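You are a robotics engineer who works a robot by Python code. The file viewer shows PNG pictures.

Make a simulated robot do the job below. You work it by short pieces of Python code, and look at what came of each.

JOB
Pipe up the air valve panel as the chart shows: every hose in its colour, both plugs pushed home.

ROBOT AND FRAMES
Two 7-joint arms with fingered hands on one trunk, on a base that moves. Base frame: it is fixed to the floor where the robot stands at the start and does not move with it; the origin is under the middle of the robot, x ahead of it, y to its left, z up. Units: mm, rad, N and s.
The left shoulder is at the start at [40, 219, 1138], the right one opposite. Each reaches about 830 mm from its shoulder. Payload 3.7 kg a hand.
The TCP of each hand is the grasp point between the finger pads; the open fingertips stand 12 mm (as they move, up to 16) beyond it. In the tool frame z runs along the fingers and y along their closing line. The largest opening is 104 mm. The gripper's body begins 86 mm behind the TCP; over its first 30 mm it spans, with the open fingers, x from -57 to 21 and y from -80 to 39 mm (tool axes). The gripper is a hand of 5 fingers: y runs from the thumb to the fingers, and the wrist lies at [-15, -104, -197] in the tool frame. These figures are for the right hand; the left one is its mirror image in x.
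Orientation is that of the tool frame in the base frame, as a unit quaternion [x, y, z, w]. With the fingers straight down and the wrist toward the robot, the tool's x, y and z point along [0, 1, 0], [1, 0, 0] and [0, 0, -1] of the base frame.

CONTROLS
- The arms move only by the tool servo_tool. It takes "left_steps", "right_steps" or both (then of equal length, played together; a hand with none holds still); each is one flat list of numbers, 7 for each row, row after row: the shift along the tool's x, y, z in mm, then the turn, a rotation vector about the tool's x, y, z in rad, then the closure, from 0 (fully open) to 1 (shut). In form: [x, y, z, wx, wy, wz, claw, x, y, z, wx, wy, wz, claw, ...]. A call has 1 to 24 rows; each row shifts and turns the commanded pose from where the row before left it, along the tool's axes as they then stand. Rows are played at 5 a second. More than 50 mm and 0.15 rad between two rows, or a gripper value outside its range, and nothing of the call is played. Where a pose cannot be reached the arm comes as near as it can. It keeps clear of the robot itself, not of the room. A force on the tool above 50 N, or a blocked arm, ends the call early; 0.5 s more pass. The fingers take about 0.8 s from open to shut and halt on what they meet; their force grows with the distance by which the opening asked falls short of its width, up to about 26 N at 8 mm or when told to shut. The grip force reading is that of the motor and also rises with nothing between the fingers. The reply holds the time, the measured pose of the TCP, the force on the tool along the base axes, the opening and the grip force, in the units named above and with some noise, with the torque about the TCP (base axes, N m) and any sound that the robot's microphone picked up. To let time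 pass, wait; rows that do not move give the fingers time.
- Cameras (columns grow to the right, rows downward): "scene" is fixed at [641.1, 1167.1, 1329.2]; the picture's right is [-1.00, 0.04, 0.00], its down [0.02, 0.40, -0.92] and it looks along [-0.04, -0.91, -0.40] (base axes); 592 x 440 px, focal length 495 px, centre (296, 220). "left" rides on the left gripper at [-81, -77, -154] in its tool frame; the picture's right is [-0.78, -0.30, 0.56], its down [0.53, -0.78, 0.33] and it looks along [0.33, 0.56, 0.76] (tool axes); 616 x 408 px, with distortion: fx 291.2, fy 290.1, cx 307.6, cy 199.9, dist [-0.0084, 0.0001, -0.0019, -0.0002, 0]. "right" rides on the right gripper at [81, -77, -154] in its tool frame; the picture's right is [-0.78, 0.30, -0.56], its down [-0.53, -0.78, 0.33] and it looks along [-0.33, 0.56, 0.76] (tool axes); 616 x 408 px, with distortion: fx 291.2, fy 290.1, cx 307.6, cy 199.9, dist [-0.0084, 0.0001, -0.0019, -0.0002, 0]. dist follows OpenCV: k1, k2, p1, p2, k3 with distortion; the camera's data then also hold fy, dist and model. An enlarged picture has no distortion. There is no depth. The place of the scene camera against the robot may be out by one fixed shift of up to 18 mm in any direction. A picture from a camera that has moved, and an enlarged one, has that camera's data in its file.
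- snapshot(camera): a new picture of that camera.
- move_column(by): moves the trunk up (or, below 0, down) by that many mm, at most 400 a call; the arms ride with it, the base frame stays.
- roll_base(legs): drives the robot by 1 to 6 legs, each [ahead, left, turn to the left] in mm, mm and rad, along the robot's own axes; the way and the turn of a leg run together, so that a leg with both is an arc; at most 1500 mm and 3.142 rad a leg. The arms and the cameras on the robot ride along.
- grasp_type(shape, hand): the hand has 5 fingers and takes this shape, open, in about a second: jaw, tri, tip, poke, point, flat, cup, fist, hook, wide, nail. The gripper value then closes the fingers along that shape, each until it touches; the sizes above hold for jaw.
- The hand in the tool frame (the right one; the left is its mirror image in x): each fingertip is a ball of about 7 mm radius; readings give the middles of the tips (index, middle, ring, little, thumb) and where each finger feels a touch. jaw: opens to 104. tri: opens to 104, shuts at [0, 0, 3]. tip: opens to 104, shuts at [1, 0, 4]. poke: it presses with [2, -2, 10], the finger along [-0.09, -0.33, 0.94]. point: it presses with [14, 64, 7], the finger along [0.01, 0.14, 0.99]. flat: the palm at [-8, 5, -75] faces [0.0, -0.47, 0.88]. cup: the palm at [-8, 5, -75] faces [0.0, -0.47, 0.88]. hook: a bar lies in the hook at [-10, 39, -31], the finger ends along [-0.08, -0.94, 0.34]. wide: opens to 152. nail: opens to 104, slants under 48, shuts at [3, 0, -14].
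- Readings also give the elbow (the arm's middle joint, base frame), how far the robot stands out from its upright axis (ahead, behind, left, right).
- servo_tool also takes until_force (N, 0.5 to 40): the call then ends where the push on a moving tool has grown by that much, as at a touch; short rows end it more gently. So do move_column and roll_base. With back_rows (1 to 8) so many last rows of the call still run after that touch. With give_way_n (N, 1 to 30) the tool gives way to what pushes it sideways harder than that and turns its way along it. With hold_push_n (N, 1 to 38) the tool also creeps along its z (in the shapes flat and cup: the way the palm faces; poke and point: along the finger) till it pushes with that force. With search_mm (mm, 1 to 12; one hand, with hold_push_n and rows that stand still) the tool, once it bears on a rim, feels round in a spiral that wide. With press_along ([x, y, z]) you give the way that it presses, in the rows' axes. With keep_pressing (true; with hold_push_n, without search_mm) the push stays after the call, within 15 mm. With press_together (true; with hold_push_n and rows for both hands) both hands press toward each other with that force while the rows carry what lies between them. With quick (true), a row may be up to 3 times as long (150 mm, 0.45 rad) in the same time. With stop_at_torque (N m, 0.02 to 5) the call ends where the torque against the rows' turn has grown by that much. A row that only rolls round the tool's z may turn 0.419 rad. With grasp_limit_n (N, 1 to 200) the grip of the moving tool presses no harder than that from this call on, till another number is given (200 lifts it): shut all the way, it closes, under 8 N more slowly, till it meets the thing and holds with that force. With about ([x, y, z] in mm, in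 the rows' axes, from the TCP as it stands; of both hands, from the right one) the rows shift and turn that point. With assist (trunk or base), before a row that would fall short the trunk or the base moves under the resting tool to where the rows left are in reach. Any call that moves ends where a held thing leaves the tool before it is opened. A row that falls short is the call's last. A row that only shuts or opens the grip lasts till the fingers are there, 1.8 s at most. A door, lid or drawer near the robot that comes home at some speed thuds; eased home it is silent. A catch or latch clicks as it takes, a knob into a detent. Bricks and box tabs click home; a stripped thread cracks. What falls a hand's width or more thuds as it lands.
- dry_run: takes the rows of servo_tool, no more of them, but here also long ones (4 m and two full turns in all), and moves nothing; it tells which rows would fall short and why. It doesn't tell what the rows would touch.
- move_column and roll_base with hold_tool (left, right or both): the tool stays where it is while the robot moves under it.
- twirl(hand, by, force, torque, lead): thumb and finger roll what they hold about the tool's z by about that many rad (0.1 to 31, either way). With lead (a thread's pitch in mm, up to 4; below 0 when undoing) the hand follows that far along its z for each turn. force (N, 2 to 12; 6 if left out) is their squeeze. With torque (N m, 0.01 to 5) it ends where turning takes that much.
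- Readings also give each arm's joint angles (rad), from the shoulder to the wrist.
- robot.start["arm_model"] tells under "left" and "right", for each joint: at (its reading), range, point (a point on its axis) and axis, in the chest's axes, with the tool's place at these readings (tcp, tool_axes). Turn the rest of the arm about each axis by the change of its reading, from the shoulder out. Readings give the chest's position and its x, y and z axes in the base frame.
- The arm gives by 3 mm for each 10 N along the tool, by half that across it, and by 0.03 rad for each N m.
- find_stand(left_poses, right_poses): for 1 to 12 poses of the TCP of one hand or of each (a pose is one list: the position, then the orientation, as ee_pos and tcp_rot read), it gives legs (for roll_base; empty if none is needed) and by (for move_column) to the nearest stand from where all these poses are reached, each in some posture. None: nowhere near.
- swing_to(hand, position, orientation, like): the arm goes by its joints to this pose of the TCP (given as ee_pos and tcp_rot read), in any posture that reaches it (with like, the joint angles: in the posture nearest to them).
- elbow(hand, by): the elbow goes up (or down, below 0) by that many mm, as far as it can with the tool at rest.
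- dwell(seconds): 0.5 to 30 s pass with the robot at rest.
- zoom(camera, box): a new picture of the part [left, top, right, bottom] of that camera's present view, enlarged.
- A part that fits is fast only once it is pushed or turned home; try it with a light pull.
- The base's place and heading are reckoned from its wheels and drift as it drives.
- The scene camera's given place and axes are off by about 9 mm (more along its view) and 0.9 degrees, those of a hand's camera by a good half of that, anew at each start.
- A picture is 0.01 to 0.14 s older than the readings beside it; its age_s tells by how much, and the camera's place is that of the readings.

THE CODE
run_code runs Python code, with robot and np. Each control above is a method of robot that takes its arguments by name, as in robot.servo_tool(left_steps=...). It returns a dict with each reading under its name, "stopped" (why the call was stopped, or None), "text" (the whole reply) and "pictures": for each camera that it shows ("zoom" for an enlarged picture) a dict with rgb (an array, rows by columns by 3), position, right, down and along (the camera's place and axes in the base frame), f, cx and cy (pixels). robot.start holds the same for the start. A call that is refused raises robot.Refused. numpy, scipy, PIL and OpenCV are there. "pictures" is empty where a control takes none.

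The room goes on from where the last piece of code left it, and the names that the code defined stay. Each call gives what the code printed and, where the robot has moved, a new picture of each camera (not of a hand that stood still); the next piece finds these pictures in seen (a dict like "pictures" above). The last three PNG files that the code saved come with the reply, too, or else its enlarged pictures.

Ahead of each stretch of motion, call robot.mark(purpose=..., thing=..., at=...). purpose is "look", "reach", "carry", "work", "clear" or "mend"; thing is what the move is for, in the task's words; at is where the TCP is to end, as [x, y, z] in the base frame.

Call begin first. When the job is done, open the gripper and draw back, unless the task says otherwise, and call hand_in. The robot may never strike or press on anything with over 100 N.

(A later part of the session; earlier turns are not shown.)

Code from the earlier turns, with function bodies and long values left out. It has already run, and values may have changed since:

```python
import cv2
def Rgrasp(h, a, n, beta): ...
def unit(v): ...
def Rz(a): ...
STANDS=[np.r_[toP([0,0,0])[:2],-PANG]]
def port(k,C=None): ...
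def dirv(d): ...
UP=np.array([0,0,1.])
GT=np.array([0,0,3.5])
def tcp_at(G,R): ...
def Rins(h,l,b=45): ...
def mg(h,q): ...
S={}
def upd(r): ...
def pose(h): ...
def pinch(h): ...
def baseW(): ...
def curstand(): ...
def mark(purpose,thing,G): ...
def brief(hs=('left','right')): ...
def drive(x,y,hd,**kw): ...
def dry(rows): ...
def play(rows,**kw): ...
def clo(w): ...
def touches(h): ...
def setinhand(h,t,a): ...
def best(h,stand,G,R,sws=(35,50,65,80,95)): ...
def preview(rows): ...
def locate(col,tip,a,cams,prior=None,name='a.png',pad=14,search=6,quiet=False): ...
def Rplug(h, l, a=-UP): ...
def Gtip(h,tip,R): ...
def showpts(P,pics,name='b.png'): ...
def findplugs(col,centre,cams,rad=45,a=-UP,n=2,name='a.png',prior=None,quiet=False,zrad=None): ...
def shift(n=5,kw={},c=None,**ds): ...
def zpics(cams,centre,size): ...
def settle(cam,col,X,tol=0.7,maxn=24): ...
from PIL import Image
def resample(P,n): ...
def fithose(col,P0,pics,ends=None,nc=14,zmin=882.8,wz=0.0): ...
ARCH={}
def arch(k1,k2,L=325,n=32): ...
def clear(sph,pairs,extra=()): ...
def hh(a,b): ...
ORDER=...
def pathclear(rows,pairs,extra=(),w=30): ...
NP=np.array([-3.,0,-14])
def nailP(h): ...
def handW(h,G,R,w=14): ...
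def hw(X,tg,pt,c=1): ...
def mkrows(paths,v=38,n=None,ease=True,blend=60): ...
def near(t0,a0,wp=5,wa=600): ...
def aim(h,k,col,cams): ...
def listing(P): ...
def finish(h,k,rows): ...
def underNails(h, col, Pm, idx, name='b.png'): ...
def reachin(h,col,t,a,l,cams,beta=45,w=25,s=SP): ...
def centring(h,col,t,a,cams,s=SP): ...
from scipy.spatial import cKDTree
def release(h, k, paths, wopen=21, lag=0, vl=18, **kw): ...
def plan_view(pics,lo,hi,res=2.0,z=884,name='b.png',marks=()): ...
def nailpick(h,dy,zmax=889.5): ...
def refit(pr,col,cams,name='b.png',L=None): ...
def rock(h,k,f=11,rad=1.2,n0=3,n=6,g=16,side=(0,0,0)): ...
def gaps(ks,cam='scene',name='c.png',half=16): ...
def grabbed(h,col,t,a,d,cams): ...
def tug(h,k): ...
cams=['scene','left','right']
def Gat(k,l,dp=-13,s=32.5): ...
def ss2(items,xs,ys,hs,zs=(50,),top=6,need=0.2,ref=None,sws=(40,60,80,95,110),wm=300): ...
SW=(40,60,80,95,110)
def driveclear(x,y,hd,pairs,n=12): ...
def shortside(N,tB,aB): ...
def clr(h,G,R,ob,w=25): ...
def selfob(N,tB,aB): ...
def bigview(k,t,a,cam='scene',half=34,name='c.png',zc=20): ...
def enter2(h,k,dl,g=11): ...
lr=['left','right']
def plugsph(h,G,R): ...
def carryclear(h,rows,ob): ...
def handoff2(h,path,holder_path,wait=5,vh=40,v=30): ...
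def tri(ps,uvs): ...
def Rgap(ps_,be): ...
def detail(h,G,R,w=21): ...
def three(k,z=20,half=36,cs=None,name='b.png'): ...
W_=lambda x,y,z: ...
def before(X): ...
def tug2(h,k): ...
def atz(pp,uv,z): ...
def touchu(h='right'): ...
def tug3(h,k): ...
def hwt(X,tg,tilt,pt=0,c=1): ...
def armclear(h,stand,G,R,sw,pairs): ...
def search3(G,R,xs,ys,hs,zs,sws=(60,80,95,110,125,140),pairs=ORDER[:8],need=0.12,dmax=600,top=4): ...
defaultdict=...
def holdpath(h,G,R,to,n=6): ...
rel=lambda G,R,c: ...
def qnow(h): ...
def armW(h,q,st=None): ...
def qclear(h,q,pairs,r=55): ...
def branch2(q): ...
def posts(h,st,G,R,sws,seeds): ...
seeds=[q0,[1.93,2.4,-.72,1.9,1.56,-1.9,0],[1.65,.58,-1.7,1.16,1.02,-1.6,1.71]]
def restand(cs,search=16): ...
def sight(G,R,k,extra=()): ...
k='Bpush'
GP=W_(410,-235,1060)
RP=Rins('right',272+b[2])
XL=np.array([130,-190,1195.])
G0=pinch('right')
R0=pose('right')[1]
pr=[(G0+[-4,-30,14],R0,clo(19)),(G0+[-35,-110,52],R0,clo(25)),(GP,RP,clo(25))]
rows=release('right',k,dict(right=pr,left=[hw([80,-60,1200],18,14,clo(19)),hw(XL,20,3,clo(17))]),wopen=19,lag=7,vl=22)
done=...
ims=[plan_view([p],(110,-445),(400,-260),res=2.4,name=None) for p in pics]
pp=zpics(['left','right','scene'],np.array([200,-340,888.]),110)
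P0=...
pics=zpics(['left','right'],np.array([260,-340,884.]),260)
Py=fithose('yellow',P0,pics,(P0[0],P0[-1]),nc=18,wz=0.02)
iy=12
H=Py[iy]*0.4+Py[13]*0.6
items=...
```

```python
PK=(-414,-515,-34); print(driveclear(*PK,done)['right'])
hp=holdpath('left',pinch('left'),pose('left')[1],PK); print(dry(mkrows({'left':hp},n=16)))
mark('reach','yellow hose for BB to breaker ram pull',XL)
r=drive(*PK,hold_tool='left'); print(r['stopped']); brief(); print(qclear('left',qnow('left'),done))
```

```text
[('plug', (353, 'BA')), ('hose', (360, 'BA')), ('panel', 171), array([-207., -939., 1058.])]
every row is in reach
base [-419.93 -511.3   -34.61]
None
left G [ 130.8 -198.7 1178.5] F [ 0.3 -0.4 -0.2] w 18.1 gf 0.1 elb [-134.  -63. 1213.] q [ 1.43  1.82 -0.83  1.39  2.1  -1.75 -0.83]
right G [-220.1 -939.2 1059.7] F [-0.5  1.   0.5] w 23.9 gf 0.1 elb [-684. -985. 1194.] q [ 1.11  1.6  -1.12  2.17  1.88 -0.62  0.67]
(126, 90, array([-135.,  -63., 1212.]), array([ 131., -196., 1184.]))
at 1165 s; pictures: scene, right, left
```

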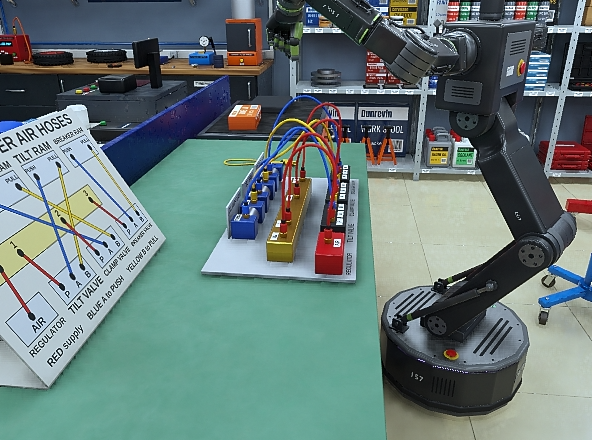

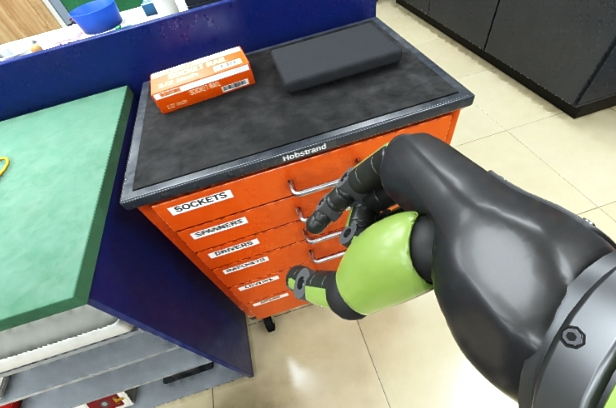

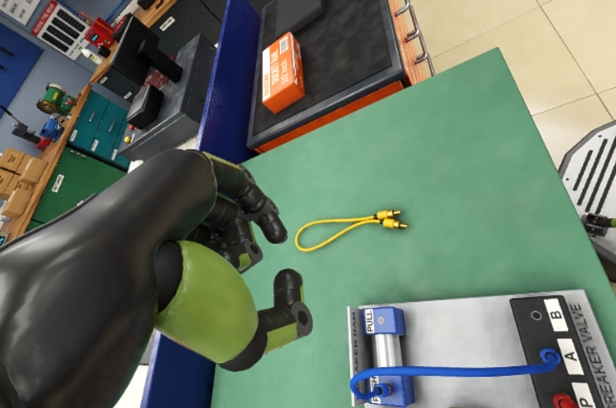

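```python
restand(['left'],14)
pics=zpics(['left'],np.array([260,-340,884.]),260); Py2=fithose('yellow',Py,pics,None,nc=18,wz=0.3); print('shift',(Py2-Py)[8:18].mean(0).round(1)); showpts(Py,pics)
st=curstand(); q0=qnow('left'); H=Py[12]*0.35+Py[13]*0.65; print(H)
G_,R_,_=hw(H,19,0)
for sw,q in posts('left',st,G_,R_,(60,80,95,110),seeds): print('pick',sw,q.round(2),qclear('left',q,done))
G_,R_,_=hw(H+UP*115,19,0)
for sw,q in posts('left',st,G_,R_,(80,95,105),seeds): print('pre',sw,q.round(2),'m %.2f'%mg('left',q),[qclear('left',q0+(q-q0)*u,done)[0] for u in np.linspace(0,1,9)],min(qclear('left',q0+(q-q0)*u,done)[1] for u in np.linspace(0,1,9)))
```

```text
left ports 2 offset [ 6.76 -8.23] spread [0.19 2.24]
left ports 2 offset [1.99 1.12] spread [0.15 0.61]
base [-417.89 -516.49  -33.09] [-518.58 -193.64   11.43]
left ports 2 offset [-0.25  0.08] spread [0.15 0.01]
{'BB': array([-0.1 ,  0.06,  0.  ]), 'Bpull': array([-0.4 ,  0.09,  0.  ])}
length 373
shift [-0.2  0.4 -1.8]
[ 323.73 -357.92  884.04]
pick 60 [ 0.95  0.94 -0.6   0.63  1.62 -1.28 -1.23] (53, -4, array([  14., -238., 1088.]), array([ 327., -357.,  870.]))
pick 80 [ 1.08  1.01 -1.05  0.64  1.95 -1.17 -1.25] (43, -4, array([  18., -228., 1112.]), array([ 326., -357.,  870.]))
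pick 95 [ 1.23  1.04 -1.42  0.64  2.22 -1.1  -1.3 ] (43, -4, array([  22., -227., 1132.]), array([ 326., -357.,  870.]))
pick 110 [ 1.38  1.03 -1.8   0.64  2.5  -1.04 -1.37] (49, -4, array([  26., -230., 1151.]), array([ 327., -357.,  870.]))
pre 80 [ 1.4   1.12 -1.26  0.78  1.97 -1.3  -1.08] m 0.71 [133, 108, 86, 67, 53, 39, 33, 34, 45] 85
pre 95 [ 1.62  1.13 -1.7   0.78  2.22 -1.21 -1.13] m 0.64 [133, 105, 81, 62, 48, 37, 36, 44, 58] 83
pre 105 [ 1.76  1.11 -1.99  0.78  2.4  -1.16 -1.18] m 0.46 [133, 102, 76, 58, 42, 35, 39, 52, 69] 82
at 1165 s; pictures: z.png, b.png
```

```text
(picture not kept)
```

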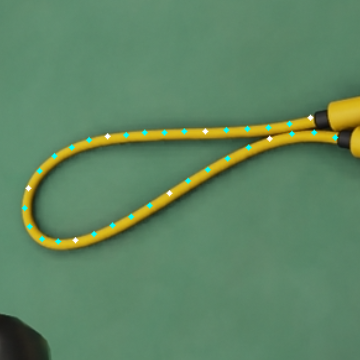

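```python
pth=[hw([235,-315,1175],19,0,clo(17)),hw(H+UP*150+[-8,0,0],19,0,clo(17)),hw(H+UP*24,19,0,clo(17))]
rows=mkrows({'left':pth},v=32); pv=preview(rows)['left']; worst=99
for sw in (45,60,80,100):
    cs=[]
    for G_,R_ in pv[::2]+pv[-1:]:
        o=posts('left',st,G_,R_,(sw,),seeds[1:]); cs.append(qclear('left',o[0][1],done)[0] if o else None)
    print(sw,cs); worst=min([worst]+[c for c in cs if c is not None])
tx=dry(rows); print(tx,worst)
if tx.startswith('every') and worst>15:
    mark('reach','yellow hose for BB to breaker ram pull',H); play(rows); brief(['left']); print(qclear('left',qnow('left'),done)); underNails('left','yellow',Py,13)
```

```text
45 [80, 52, 34, 35, 30, 34, 43, 51, 60, 60]
60 [119, 92, 68, 54, 41, 33, 33, 38, 46, 46]
80 [163, 142, 122, 100, 75, 53, 40, 33, 37, 37]
100 [194, 180, 165, 144, 112, 84, 61, 43, 42, 42]
every row is in reach 30
left joints allow a turn about the tool's z of: [0.175, -2.967]
left G [ 325.5 -357.8  889.6] F [-0.1  0.8  0.4] w 18.1 gf 0.0 elb [  13. -226. 1107.] q [ 1.02  1.02 -0.79  0.71  1.75 -1.25 -1.17]
(37, 22, array([  13., -221., 1107.]), array([ 327., -355.,  896.]))
nail [ 322.7 -358.8  907.1] offsets (along, across, width) [(-16, -5.4, 5.8), (-8, -3.3, 5.8), (0, -2.3, 5.9), (8, -2.6, 4.0)]
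at 1169 s; pictures: scene, left, b.png
```

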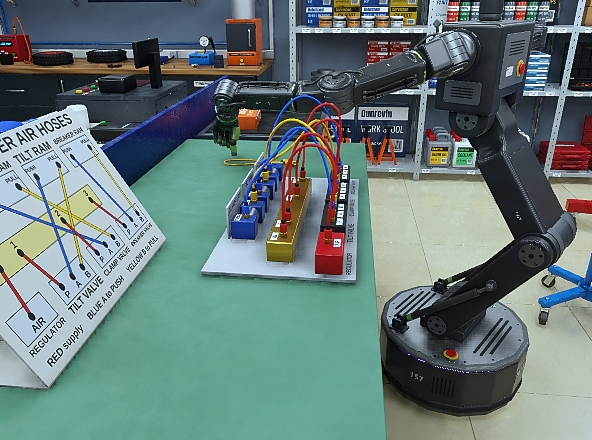

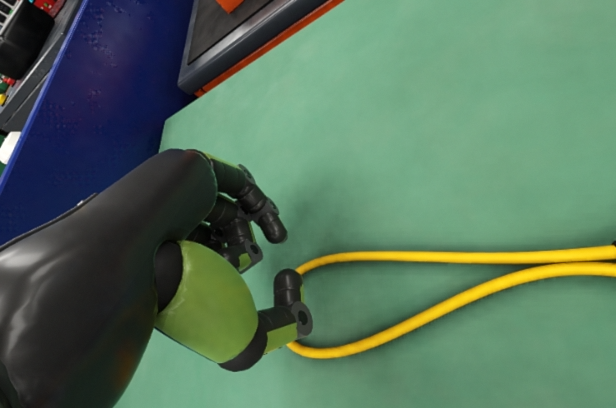

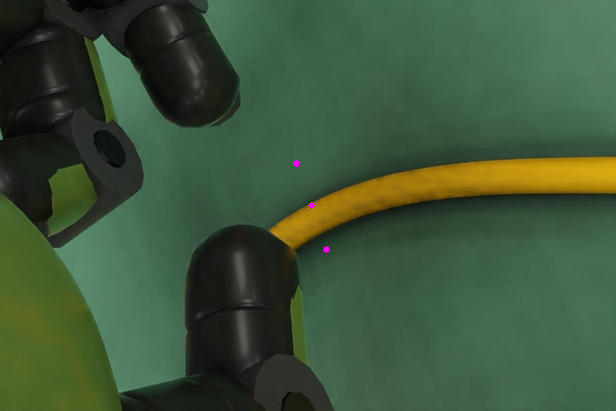

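```python
if nailpick('left',-1.7):
    mark('carry','yellow hose',H+UP*30); shift(3,left=UP*26); brief(['left']); print(touches('left'))
    ps_=zpics(['scene','left'],nailP('left'),110); Image.fromarray(np.hstack([cv2.resize((255*(p['rgb']/255.)**0.7).astype(np.uint8),(592,420)) for p in ps_])).save('c.png')
```

```text
down True [ 323.9 -359.2  886.1] [-0.7  0.2  1.1] left_touch: [[-5.7, 11.7, -7.3], -, -, -, -]
left joints allow a turn about the tool's z of: [0.175, -2.793]
left G [ 327.7 -358.3  868.8] F [0.1 1.  2.6] w 2.3 gf 4.5 elb [  15. -228. 1102.] q [ 1.01  0.99 -0.83  0.65  1.8  -1.22 -1.23]
['left_fingertips: [[-5.1, 4.4, -15.2], [8.3, -2.8, -56.8], [25.3, -6.1, -64.1], [36.0, -6.0, -69.5], [-3.2, -10.7, -15.8]]', 'left_touch: [[-8.1, 8.8, -7.8], -, -, -, -]']
left joints allow a turn about the tool's z of: [0.175, -2.967]
left G [ 325.9 -357.   895.6] F [ 0.5 -0.2 -0.1] w 0.1 gf 5.1 elb [  11. -222. 1114.] q [ 1.04  1.03 -0.83  0.72  1.78 -1.25 -1.17]
['left_fingertips: [[-4.3, 4.8, -13.7], [8.3, -2.8, -56.8], [25.1, -5.7, -64.2], [36.4, -5.6, -69.1], [-1.8, -9.7, -14.7]]']
at 1175 s; pictures: scene, left, c.png
```

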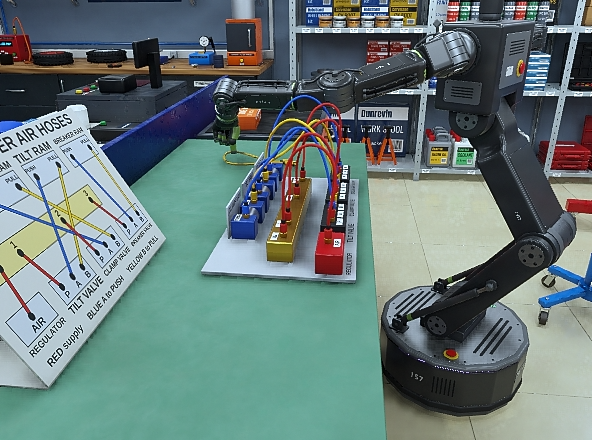

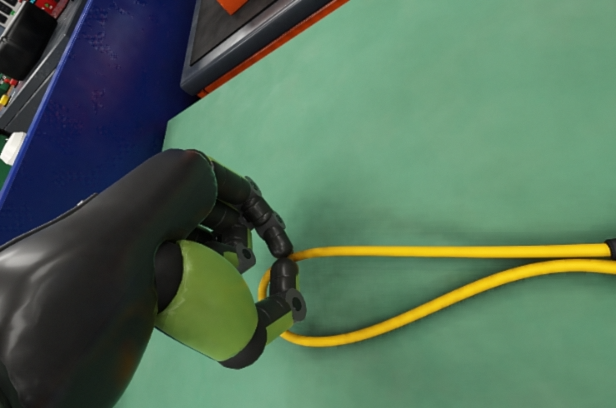

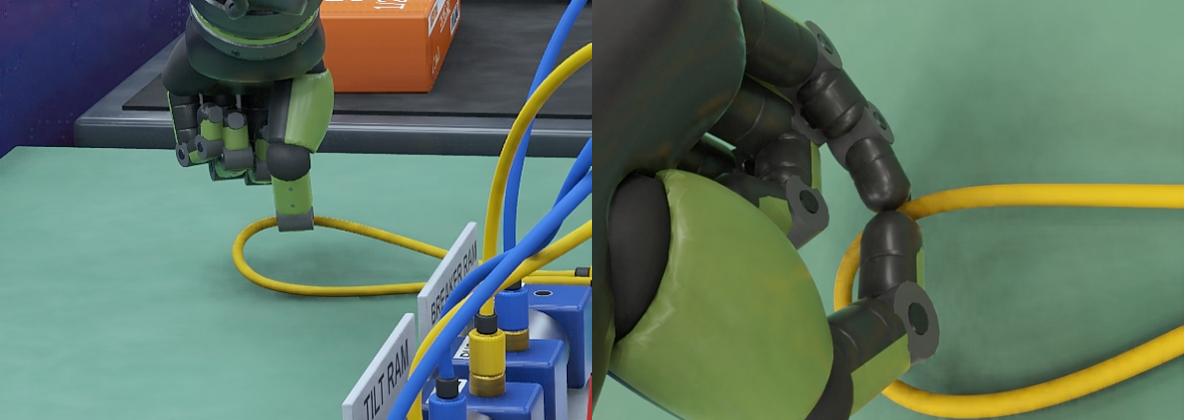

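```python
PS=(-440,-292,-12); XH=np.array([138,-365,1240.])
pth=[hw([285,-356,1000],17,0),hw([225,-352,1100],14,0),hw([175,-352,1185],10,0),hw(XH,8,0)]
rows=mkrows({'left':pth},v=26); pv=preview(rows)['left']
for sw in (50,65,80,100):
    cs=[]
    for G_,R_ in pv[::3]+pv[-1:]:
        o=[x for x in posts('left',st,G_,R_,(sw,),seeds[1:]) if x[1][0]>0]; cs.append((qclear('left',o[0][1],done)[0],round(float(o[0][1][1]),2)) if o else None)
    print(sw,cs)
G_,R_,_=hw(XH,8,0); print(best('left',PS+(50,),G_,R_,SW)); tx=dry(mkrows({'left':pth+holdpath('left',G_,R_,PS)},n=24)); print(tx)
if tx.startswith('every'):
    mark('carry','yellow hose',XH); play(rows); brief(['left']); print(qclear('left',qnow('left'),done),touches('left'))
```

```text
50 [(48, 0.94), (22, 1.04), (11, 1.13), (15, 1.23), (34, 1.3), (62, 1.33), (66, 1.33)]
65 [(35, 1.02), (12, 1.15), (17, 1.27), (37, 1.37), (68, 1.42), (101, 1.39), (104, 1.39)]
80 [(31, 1.08), (19, 1.23), (40, 1.36), (77, 1.43), (114, 1.39), None, None]
100 [(38, 1.11), (44, 1.25), (77, 1.31), None, None, (211, 2.05), (214, 2.06)]
(0.62, 95)
every row is in reach
left joints allow a turn about the tool's z of: [0.524, -1.396]
left G [ 141.9 -366.8 1222.4] F [-0.7  0.5 -0.5] w 0.0 gf 5.2 elb [ -17. -158. 1199.] q [ 1.5   1.29 -0.6   1.48  1.88 -1.92 -0.47]
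(59, 236, array([ -17., -155., 1200.]), array([ 141., -363., 1228.])) ['left_fingertips: [[-4.3, 4.8, -13.7], [8.3, -2.8, -56.8], [25.1, -5.7, -64.2], [36.4, -5.6, -69.1], [-2.9, -9.6, -15.1]]']
at 1179 s; pictures: scene, left
```

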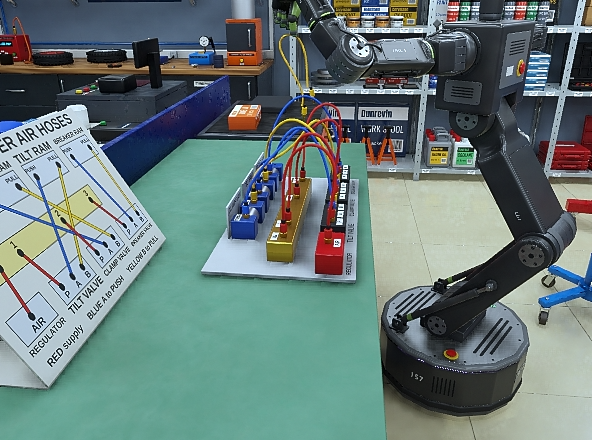

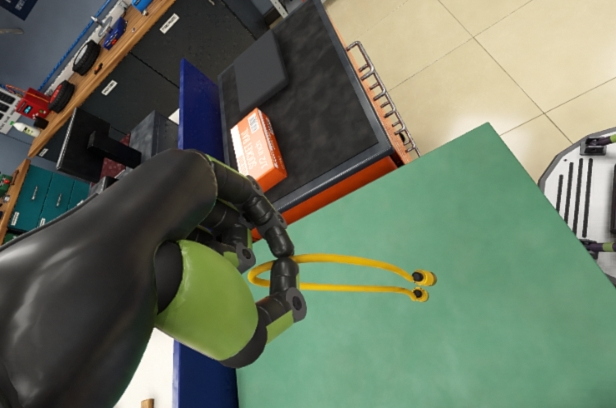

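```python
print(driveclear(*PS,done)['right'])
r=drive(*PS,hold_tool='left'); print(r['stopped']); brief(); print(qclear('left',qnow('left'),done))
```

```text
[('plug', (479, 'BA')), ('hose', (486, 'BA')), ('panel', 171), array([ -91., -611., 1058.])]
base [-440.88 -303.42  -11.66]
None
left G [ 140.8 -370.9 1222.1] F [ 0.4 -0.3 -1.6] w 0.0 gf 4.7 elb [ -49. -108. 1256.] q [ 1.75  0.2  -0.89  0.83  1.56 -1.66 -0.52]
right G [ -89.7 -617.5 1058. ] F [-0.4  0.6  1. ] w 23.9 gf 0.1 elb [-498. -839. 1193.] q [ 1.12  1.6  -1.12  2.18  1.88 -0.62  0.67]
(114, 241, array([ -47., -111., 1257.]), array([ 140., -369., 1227.]))
at 1188 s; pictures: scene, right, left
```

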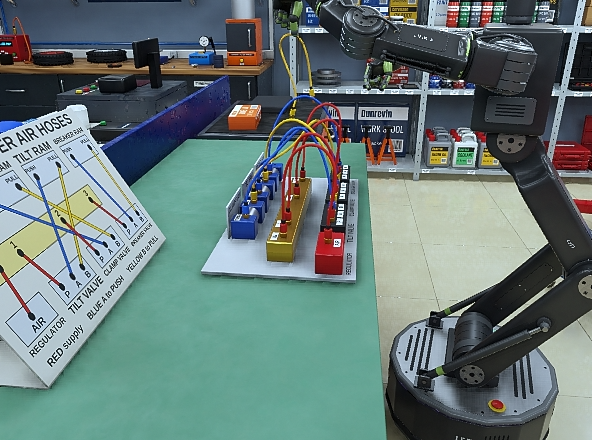

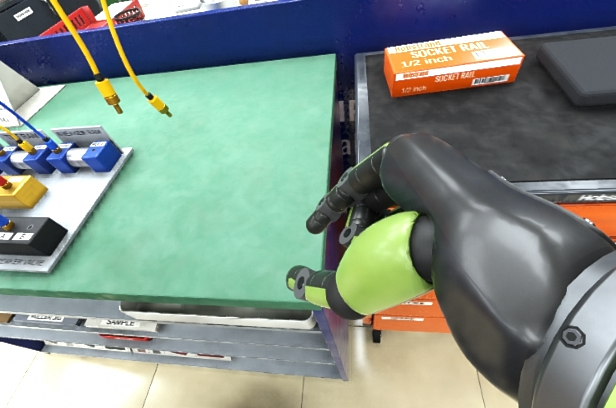

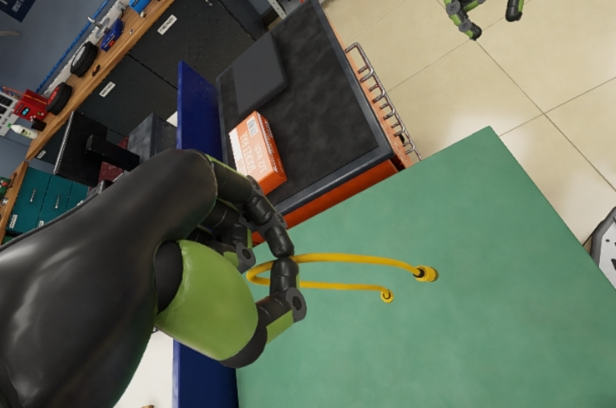

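```python
upd(robot.dwell(seconds=3))
b=baseW(); dth=np.radians(-0.8); s=STANDS[-1]; c_=np.r_[b[:2],0]; o_=Rz(dth)@(np.r_[s[:2],0]-c_)+c_; STANDS[-1]=np.array([o_[0],o_[1],s[2]+dth])
restand(['right'],14)
N=nailP('left'); R=pose('left')[1]; print(N)
pics=zpics(['scene','left','right'],N-UP*130,330); Image.fromarray(np.hstack([cv2.resize(p['rgb'],(592,420)) for p in pics])).save('c.png')
oo=findplugs('yellow',N+[-10,0,-185],['right','left'],rad=70,zrad=65,n=2,name='a.png')
```

```text
right ports 2 offset [-3.85 -1.59] spread [0.12 0.26]
right ports 2 offset [-0.48 -0.71] spread [0.24 0.13]
base [-438.04 -300.96  -12.65] [-513.83 -189.85   10.44]
right ports 2 offset [-0.67 -1.02] spread [0.22 0.09]
{'BB': array([-0.45, -0.93,  0.  ]), 'Bpull': array([-0.88, -1.11,  0.  ])}
[ 139.33 -378.7  1239.61]
G [  90.6 -372.2 1085. ] tip [  84.9 -372.8 1054.5] a [-0.18 -0.02 -0.98] scores [576, 93] coarse 4.04
G [ 144.2 -376.8 1035.5] tip [ 148.1 -376.6 1004.8] a [ 0.13  0.   -0.99] scores [102, 90] coarse 2.83
at 1194 s; pictures: scene, z.png, c.png, a.png
```

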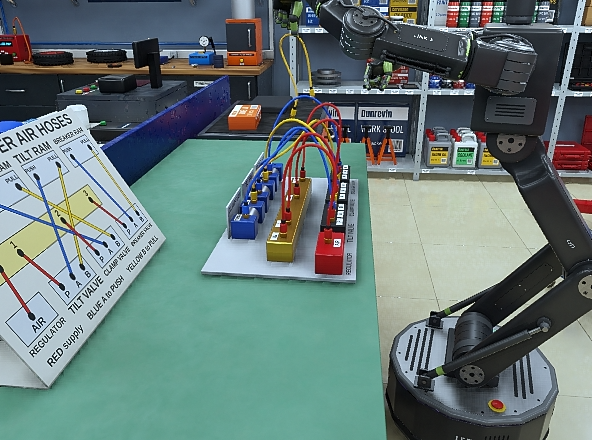

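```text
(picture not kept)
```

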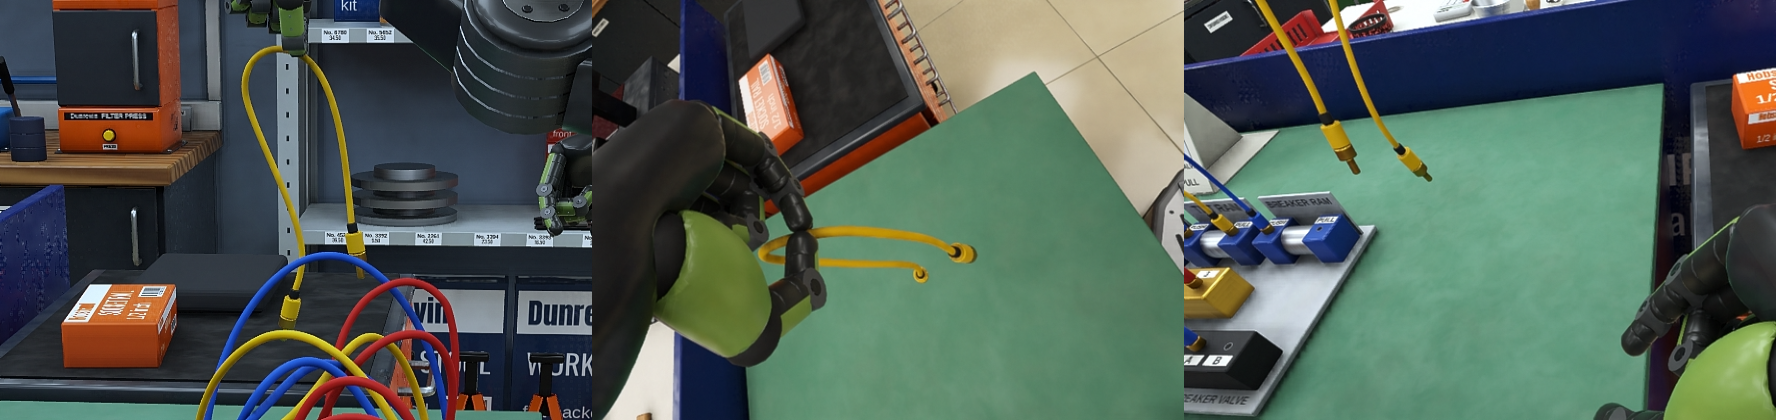

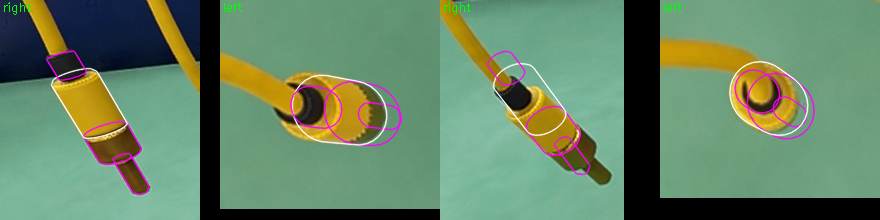

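```python
col='yellow'; (tB,aB,_),(tA,aA,_)=oo
tA,aA=locate(col,tA+[3,-2,-6],[0.17,-0.05,-0.98],cams,search=7,name='a.png'); tB,aB=locate(col,tB,aB,cams,search=4,name='c.png')
P0=np.array([N,N+[-22,3,-22],N+[-35,5,-70],N+[-42,6,-110],tB-aB*46]); Ps=fithose(col,P0,zpics(cams,P0.mean(0),200),(P0[0],P0[-1]),nc=7); 
def myob(Ps,tB,aB): return cKDTree(resample(Ps,30)[0]),cKDTree(np.array([tB-aB*s for s in (2,10,18,26,34,40)]))
ob=myob(Ps,tB,aB); Gp=tA-aA*32.5
for l in (255,262,270,278,286,294):
    R_=Rgrasp('right',aA,dirv(l),np.radians(44)); print(l,clr('right',Gp,R_,ob),clr('right',Gp-R_[:,2]*38,R_,ob),best('right',curstand(),Gp,R_,SW),hh(handW('right',Gp,R_),handW('left',pinch('left'),pose('left')[1])))
Gport,_=Gat('Bpull',262,dp=6)
for tg in (8,-5,-15,-25):
    for off in ([-5,0,200],[-25,0,198],[-25,15,198]):
        XH2=Gport+off; Q=Rz(np.radians(tg-8)); Ps2=(Ps-N)@Q.T+XH2; t2=Q@(tB-N)+XH2; ob2=myob(Ps2,t2,Q@aB); G_,R_,_=hw(XH2,tg,0)
        da=cKDTree(resample(arch('BA','Bpush'),80)[0]).query(np.r_[Ps2,[t2]])[0].min()
        print(tg,off,clr('right',Gport,Rins('right',262),ob2,14)[:2],clr('right',Gport-UP*19,Rins('right',262),ob2,14)[:2],'arch %.0f'%da,best('left',curstand(),G_,R_,SW),hh(handW('right',Gport,Rins('right',262)),handW('left',G_,R_)))
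```

```text
tip [ 151.6 -380.   998.3] a [ 0.25 -0.11 -0.96] G [ 143.9 -376.7 1028.2] az 337 scores [354, 26, 561]
tip [  85.4 -372.3 1054.3] a [-0.17 -0.   -0.99] G [  90.6 -372.1 1084.8] az 181 scores [379, 120, 624]
length 150
255 [27, 5, 138] [36, 17, 166] (0.77, 80) 114
262 [30, 11, 138] [38, 22, 167] (0.83, 80) 110
270 [32, 16, 139] [41, 28, 168] (0.91, 80) 105
278 [36, 21, 139] [45, 33, 169] (0.89, 80) 98
286 [39, 26, 139] [48, 37, 170] (0.86, 95) 90
294 [43, 30, 140] [51, 41, 171] (0.8, 80) 82
8 [-5, 0, 200] [28, 20] [36, 21] arch 50 (0.55, 95) 62
8 [-25, 0, 198] [33, 29] [35, 30] arch 45 (0.55, 95) 44
8 [-25, 15, 198] [46, 42] [48, 43] arch 31 (0.54, 95) 49
-5 [-5, 0, 200] [37, 27] [44, 30] arch 43 (0.46, 95) 57
-5 [-25, 0, 198] [41, 37] [42, 39] arch 38 (0.48, 95) 39
-5 [-25, 15, 198] [55, 50] [55, 52] arch 24 (0.47, 95) 44
-15 [-5, 0, 200] [43, 31] [51, 35] arch 38 (0.32, 95) 53
-15 [-25, 0, 198] [47, 42] [47, 45] arch 33 (0.38, 95) 35
-15 [-25, 15, 198] [61, 55] [60, 57] arch 19 (0.37, 95) 40
-25 [-5, 0, 200] [49, 35] [57, 39] arch 34 (0.2, 110) 48
-25 [-25, 0, 198] [52, 45] [52, 48] arch 29 (0.24, 95) 32
-25 [-25, 15, 198] [64, 57] [66, 60] arch 15 (0.23, 95) 37
at 1194 s; pictures: a.png, c.png
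```

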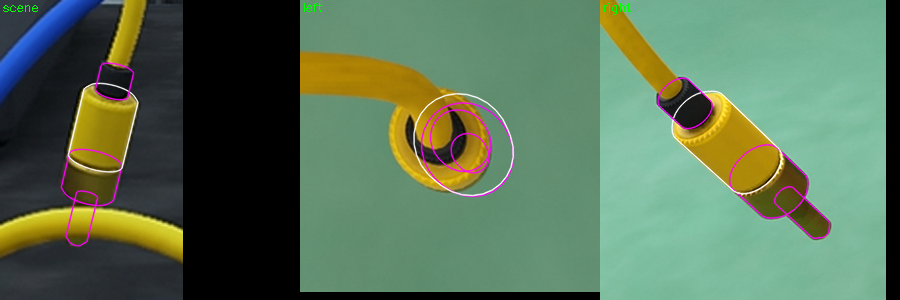

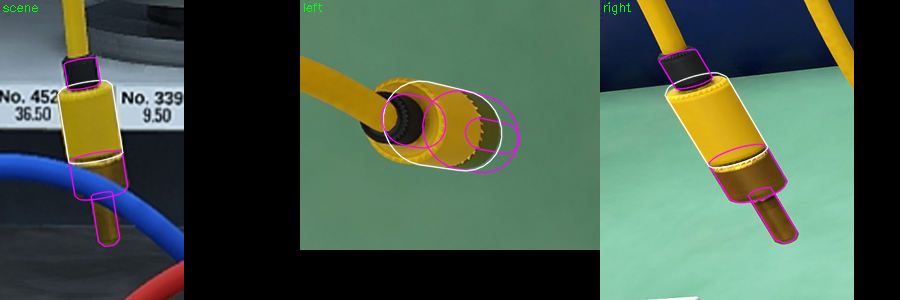

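```python
sr=['scene','right']; l=278; R_=Rgrasp('right',aA,dirv(l),np.radians(44)); back=unit(-R_[:,2]+dirv(l)*0.8)
rows=mkrows({'right':[(Gp+back*110+[-15,0,-10],R_,clo(25)),(Gp+back*38,R_,clo(25))]},v=32); tx=dry(rows); print(tx,pathclear(rows,done),min(min(clr('right',G,R,ob)) for G,R in preview(rows)['right']))
if tx.startswith('every'):
    mark('reach','yellow hose plug for breaker ram pull',Gp); play(rows); brief(['right'])
    settle('right',col,tA-aA*30); t,a=locate(col,tA,aA,sr,search=6,prior=near(tA,aA,0.02,100)); locate(col,tA,aA,lr,search=6,prior=near(tA,aA,0.02,100),name='b.png')
```

```text
every row is in reach {'right': [('plug', ((298, 'BA'), 12)), ('hose', ((285, 'BA'), 12)), ('panel', (157, 12))]} 44
right joints allow a turn about the tool's z of: [1.745, -1.396]
right G [ 143.7 -410.7 1047.8] F [-0.7  0.5 -0.6] w 23.9 gf 0.1 elb [-213. -724. 1122.] q [ 1.32  0.54 -1.23  1.51  1.35 -0.7   0.7 ]
settle [0.1 0.1]
tip [ 150.8 -379.   998.4] a [ 0.24 -0.1  -0.97] G [ 143.5 -376.  1028.4] az 338 scores [359, 401]
tip [ 151.5 -378.7  997.4] a [ 0.23 -0.11 -0.97] G [ 144.3 -375.5 1027.4] az 335 scores [86, 405]
at 1198 s; pictures: scene, right, a.png, b.png
```

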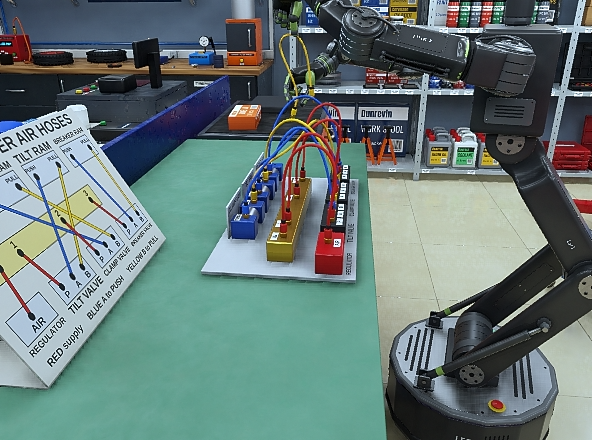

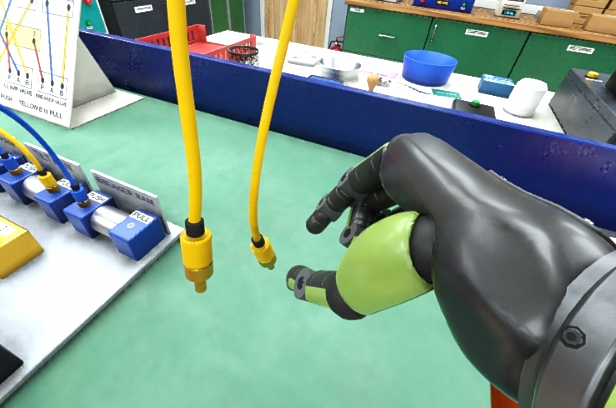

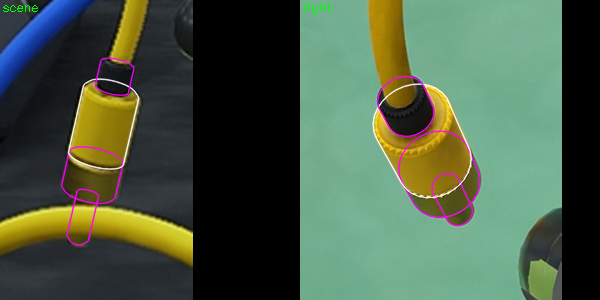

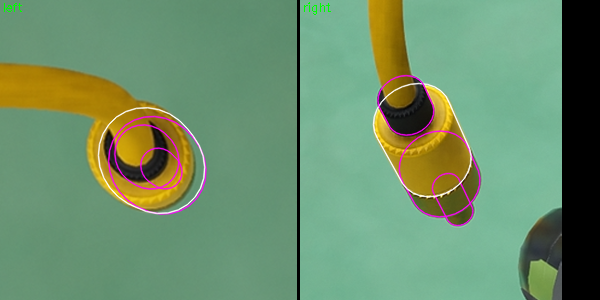

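```python
t,a,d=reachin('right',col,t,a,l,sr,s=32.5,beta=44); three_=zpics(['left'],pinch('right'),70)[0]; Image.fromarray(three_['rgb']).save('c.png')
```

```text
right joints allow a turn about the tool's z of: [1.571, -1.396]
right G [ 145.7 -375.3 1032.5] F [ 0.7 -0.4  0.9] w 23.9 gf 0.1 elb [-200. -707. 1113.] q [ 1.3   0.47 -1.25  1.5   1.26 -0.68  0.77]
tip [ 150.7 -379.7  998. ] a [ 0.23 -0.09 -0.97] G [ 143.6 -376.8 1028.1] az 338 scores [359, 164]
stereo offsets lateral -0.7 y -3.3 along 2.4
right offset lateral 0.2 y -1.6 along 2.9 a [ 0.25 -0.1  -0.96] score 296
['right_fingertips: [[0.6, 19.2, 4.0], [-8.1, -4.6, -47.2], [-24.4, -6.6, -56.6], [-35.9, -7.2, -61.6], [0.0, -19.8, 3.4]]']
d [-1.1 -0.  -2. ]
at 1200 s; pictures: scene, right, b.png, a.png, c.png
```

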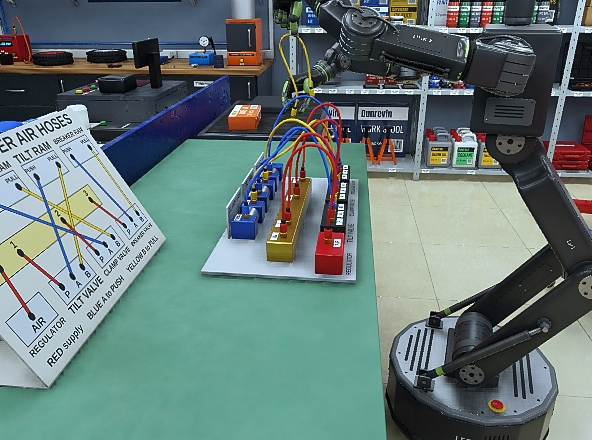

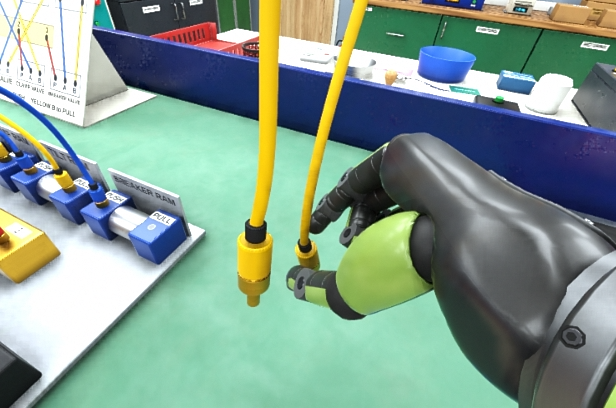

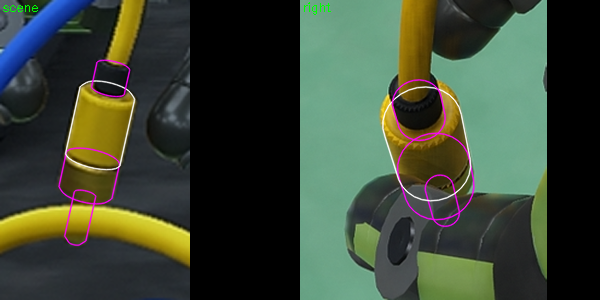

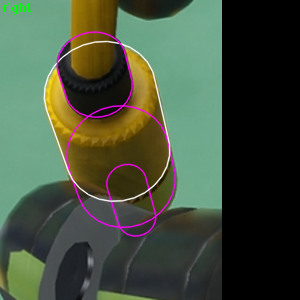

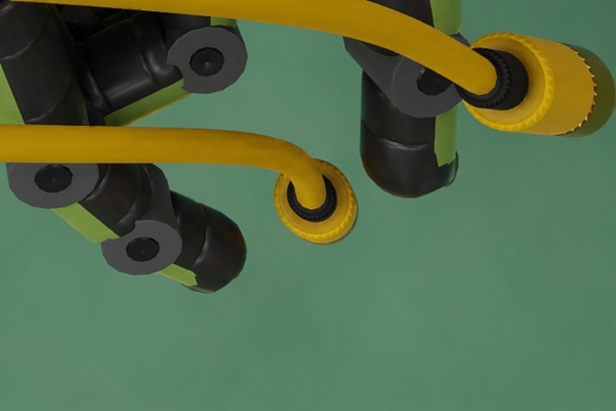

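```python
ok=grabbed('right',col,t,a,d+[0,0.3,0],sr); print(ok,touchu(),S['right_finger_force'],S['right_grip_width']); Image.fromarray(zpics(['left'],pinch('right'),70)[0]['rgb']).save('c.png')
```

```text
right joints allow a turn about the tool's z of: [1.571, -1.396]
right G [ 143.1 -375.3 1029.8] F [-0.2 -0.7  0.2] w 11.4 gf 7.2 elb [-204. -709. 1112.] q [ 1.29  0.47 -1.25  1.51  1.25 -0.68  0.78]
['right_fingertips: [[1.0, 11.9, 3.4], [-9.4, -3.2, -55.6], [-25.3, -7.0, -64.2], [-36.2, -6.5, -67.9], [-0.8, -11.3, 3.0]]', 'right_touch: [[0.0, 6.6, 3.3], -, -, -, [-1.2, -5.8, 2.1]]']
tip [ 151.3 -381.5  999.1] a [ 0.23 -0.13 -0.96] G [ 144.1 -377.3 1029. ] az 330 scores [267, 219]
right in hand: tip [-24.6   0.   24.5] a [-0.72 -0.02  0.69] beta 46.0 s 32.2 axis off [-1.4  0.5 -1.4]
True 1.48 7.2 11.4
at 1202 s; pictures: scene, right, b.png, c.png
```

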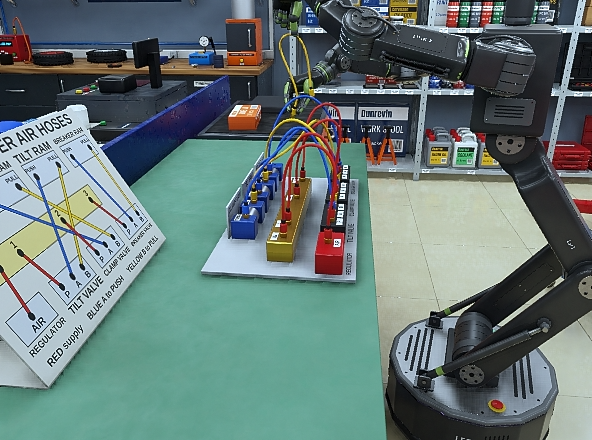

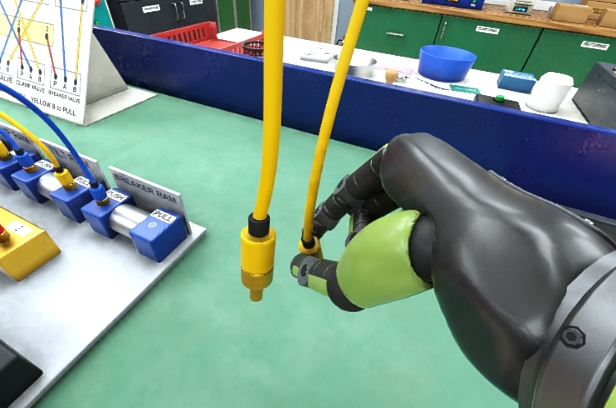

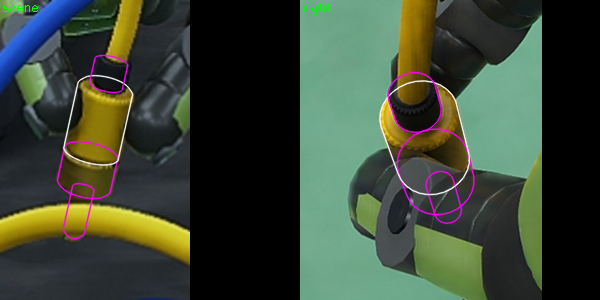

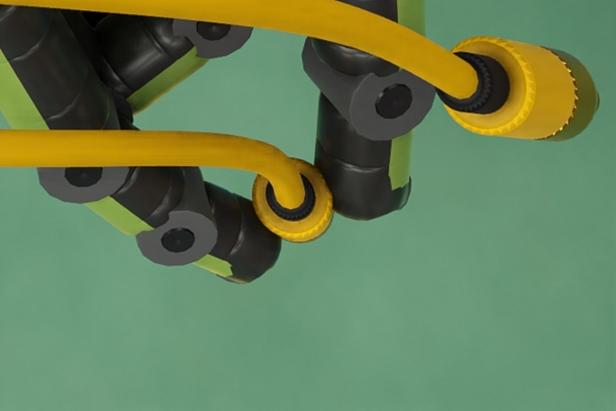

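```python
mark('mend','centre the pinch on the yellow plug',pinch('right'))
R=pose('right')[1]; e=unit(np.cross(R[:,1],a)); print('e',e.round(2))
rw=np.zeros((4,7)); rw[:,6]=clo(19); rw[1,:3]=R.T@(-e*1.5); play({'right':rw}); brief(['right'])
settle('right',col,t-a*30); t,a,d=centring('right',col,t,a,sr,32.5); Image.fromarray(zpics(['left'],pinch('right'),70)[0]['rgb']).save('c.png')
```

```text
e [-0.11  0.99 -0.12]
right joints allow a turn about the tool's z of: [1.571, -1.396]
right G [ 143.1 -377.1 1028. ] F [ 0.8 -0.3 -0.2] w 20.9 gf 0.1 elb [-203. -708. 1111.] q [ 1.29  0.47 -1.25  1.51  1.25 -0.68  0.78]
settle [0.3 0. ]
tip [ 150.9 -380.5  999.4] a [ 0.24 -0.12 -0.96] G [ 143.3 -376.9 1029.3] az 335 scores [304, 306]
stereo offsets lateral -0.1 y 0.5 along -2.6
right offset lateral 0.2 y 1.1 along -0.6 a [ 0.26 -0.11 -0.96] score 305
['right_fingertips: [[-0.3, 17.0, 4.1], [-8.1, -3.8, -47.4], [-25.7, -7.0, -55.0], [-35.9, -7.8, -62.7], [0.2, -16.6, 3.6]]']
d [-0.   0.9  1.8]
at 1205 s; pictures: scene, right, b.png, a.png, c.png
```

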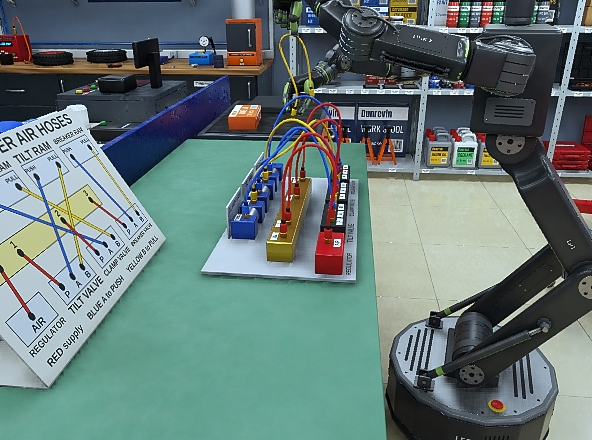

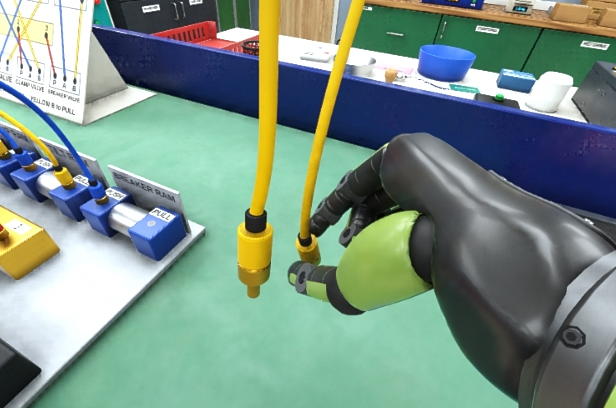

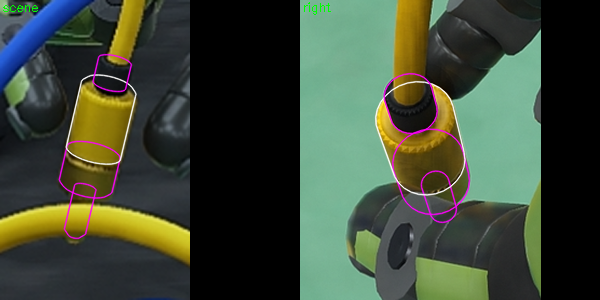

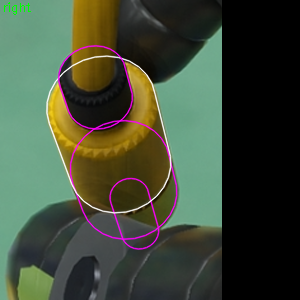

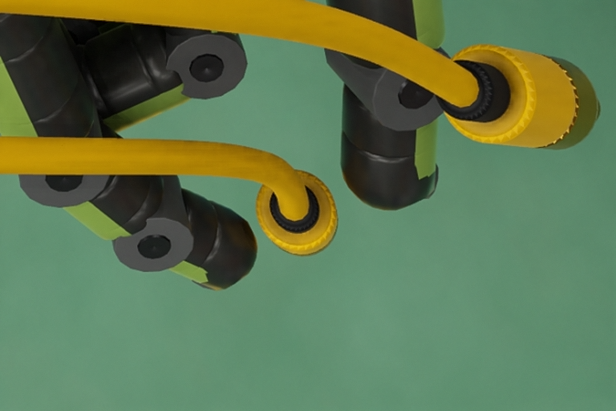

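```python
d=e*0.2-a*1.0+pose('right')[1][:,1]*0.6
R=pose('right')[1]; rw=np.array([[0,0,0,0,0,0,c_] for c_ in (clo(18),clo(15),clo(10),1,1)],float); rw[0,:3]=R.T@d; play({'right':rw},grasp_limit_n=10); brief(['right'])
t,a=locate(col,t,a,sr,search=0,name='b.png',prior=near(t,a,1,300)); setinhand('right',t,a); print(touchu(),touches('right')); Image.fromarray(zpics(['left'],pinch('right'),70)[0]['rgb']).save('c.png')
```

```text
right joints allow a turn about the tool's z of: [1.571, -1.396]
right G [ 143.6 -376.5 1028.7] F [-0.2  0.1 -0.6] w 12.7 gf 9.9 elb [-201. -710. 1112.] q [ 1.29  0.47 -1.25  1.51  1.26 -0.68  0.78]
tip [ 151.4 -379.7  999.6] a [ 0.24 -0.11 -0.96] G [ 143.9 -376.3 1029.5] az 336 scores [278, 215]
right in hand: tip [-21.3   0.4  25.1] a [-0.7  -0.    0.71] beta 44.7 s 30.3 axis off [0.  0.5 0. ]
2.86 ['right_fingertips: [[1.4, 12.0, 2.7], [-9.4, -4.2, -55.6], [-25.5, -6.7, -63.7], [-36.1, -6.6, -69.1], [-0.7, -10.5, 1.8]]', 'right_touch: [[0.8, 7.8, 4.0], -, -, -, [1.1, -6.5, 2.2]]']
at 1206 s; pictures: scene, right, b.png, c.png
```

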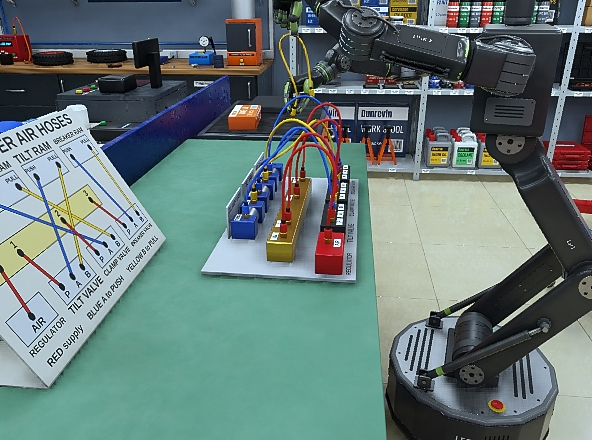

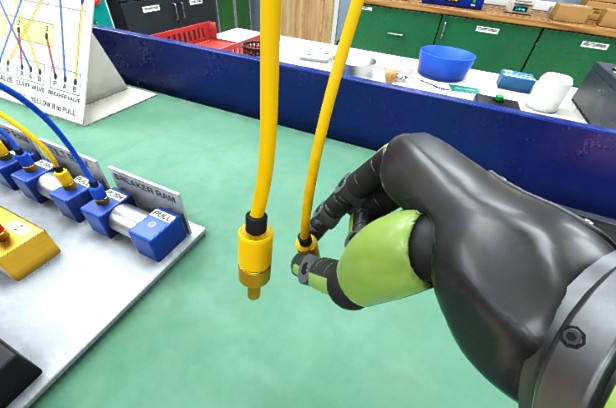

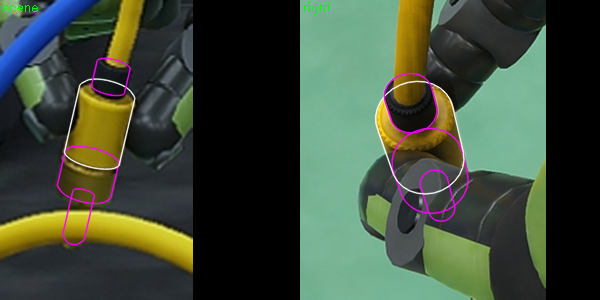

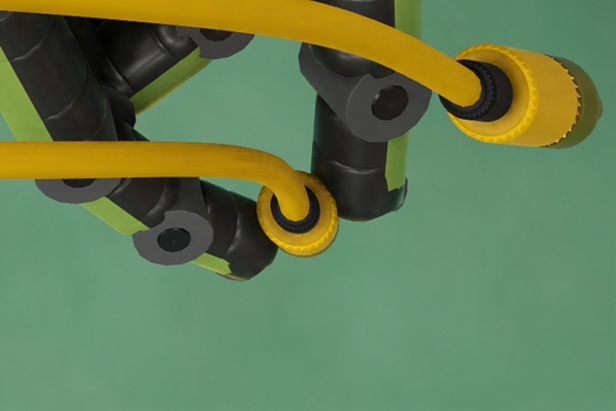

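```python
k='Bpull'; Rn=Rplug('right',262); Gh=Gtip('right',port(k)+UP*6,Rn); G0=pinch('right'); N=nailP('left'); print(N-G0,[clear(handW('right',Gtip('right',port(k)-UP*13,Rplug('right',l_)),Rplug('right',l_),14),done)['panel'] for l_ in (252,257,262)])
XH=Gh+[-8,7,200]
pth=dict(right=[(Gh+[-6,-45,32],Rn,1),(Gh+[0,-3,12],Rn,1),(Gh,Rn,1)],left=[hw(XH+[-6,-45,36],-1,0),hw(XH+[0,-3,12],-3,0),hw(XH,-3,0)])
rows=mkrows(pth,v=22); tx=dry(rows); print(len(rows['right']),tx,pathclear(rows,done,w=14)); pv=preview(rows); R_0=pose('left')[1]
o=[]
for (Gl,Rl),(Gr,Rr) in zip(pv['left'],pv['right']):
    Nn=Gl+Rl@(NP-GT); Q=Rl@R_0.T; o.append((round(float(np.linalg.norm(Nn-(Gr+UP*15.5)))),min(clr('right',Gr,Rr,myob((Ps-N)@Q.T+Nn,Q@(tB-N)+Nn,Q@aB),14)[:2])))
print(o)
if tx.startswith('every'):
    mark('carry','yellow hose plug to breaker ram pull',Gh); play(rows,grasp_limit_n=11); brief(); print(touchu(),touches('left'),qclear('left',qnow('left'),done))
    aim('right',k,col,cams); three(k)
```

```text
[ -4.43  -1.33 210.35] [4, 2, 1]
13 every row is in reach {'right': [('plug', ((64, 'Bpush'), 12)), ('hose', ((69, 'BA'), 12)), ('panel', (14, 12))], 'left': [('plug', ((182, 'Bpush'), 12)), ('hose', ((74, 'BA'), 12)), ('panel', (205, 12))], 'hands': (57, 10)}
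[(195, 24), (194, 25), (193, 26), (193, 26), (192, 27), (191, 28), (190, 29), (190, 30), (189, 31), (188, 31), (186, 32), (185, 32), (185, 32)]
left joints allow a turn about the tool's z of: [0.349, -3.491] | right joints allow a turn about the tool's z of: [0.873, -0.524]
left G [ 162.7 -167.8 1148.7] F [ 0.2 -0.5 -0.5] w 0.0 gf 11.4 elb [ -54.   18. 1196.] q [ 1.54  0.63 -0.79  0.99  1.69 -1.85 -0.94]
right G [ 169.6 -173.2  966. ] F [-0.7  0.6  0. ] w 14.1 gf 10.8 elb [-140. -543. 1106.] q [ 1.31 -0.09 -1.46  1.11  0.8  -0.69  1.61]
2.97 ['left_fingertips: [[-5.1, 5.9, -13.9], [7.7, -1.4, -59.4], [25.4, -4.2, -66.1], [37.1, -4.5, -69.9], [-2.6, -9.3, -15.2]]'] (67, 76, array([ -53.,   17., 1196.]), array([ 160., -168., 1157.]))
left ports 1 offset [ 2.16 -3.51] spread [0. 0.]
right no ports
[] tip-port [ 0.33 -0.17  3.83] a [-0.06 -0.03 -1.  ] scores [140, 132, 200]
right in hand: tip [-22.5  -1.1  25. ] a [-0.72 -0.05  0.69] beta 46.5 s 31.2 axis off [0.1 0.5 0.1]
at 1212 s; pictures: scene, right, left, z.png, a.png, b.png
```

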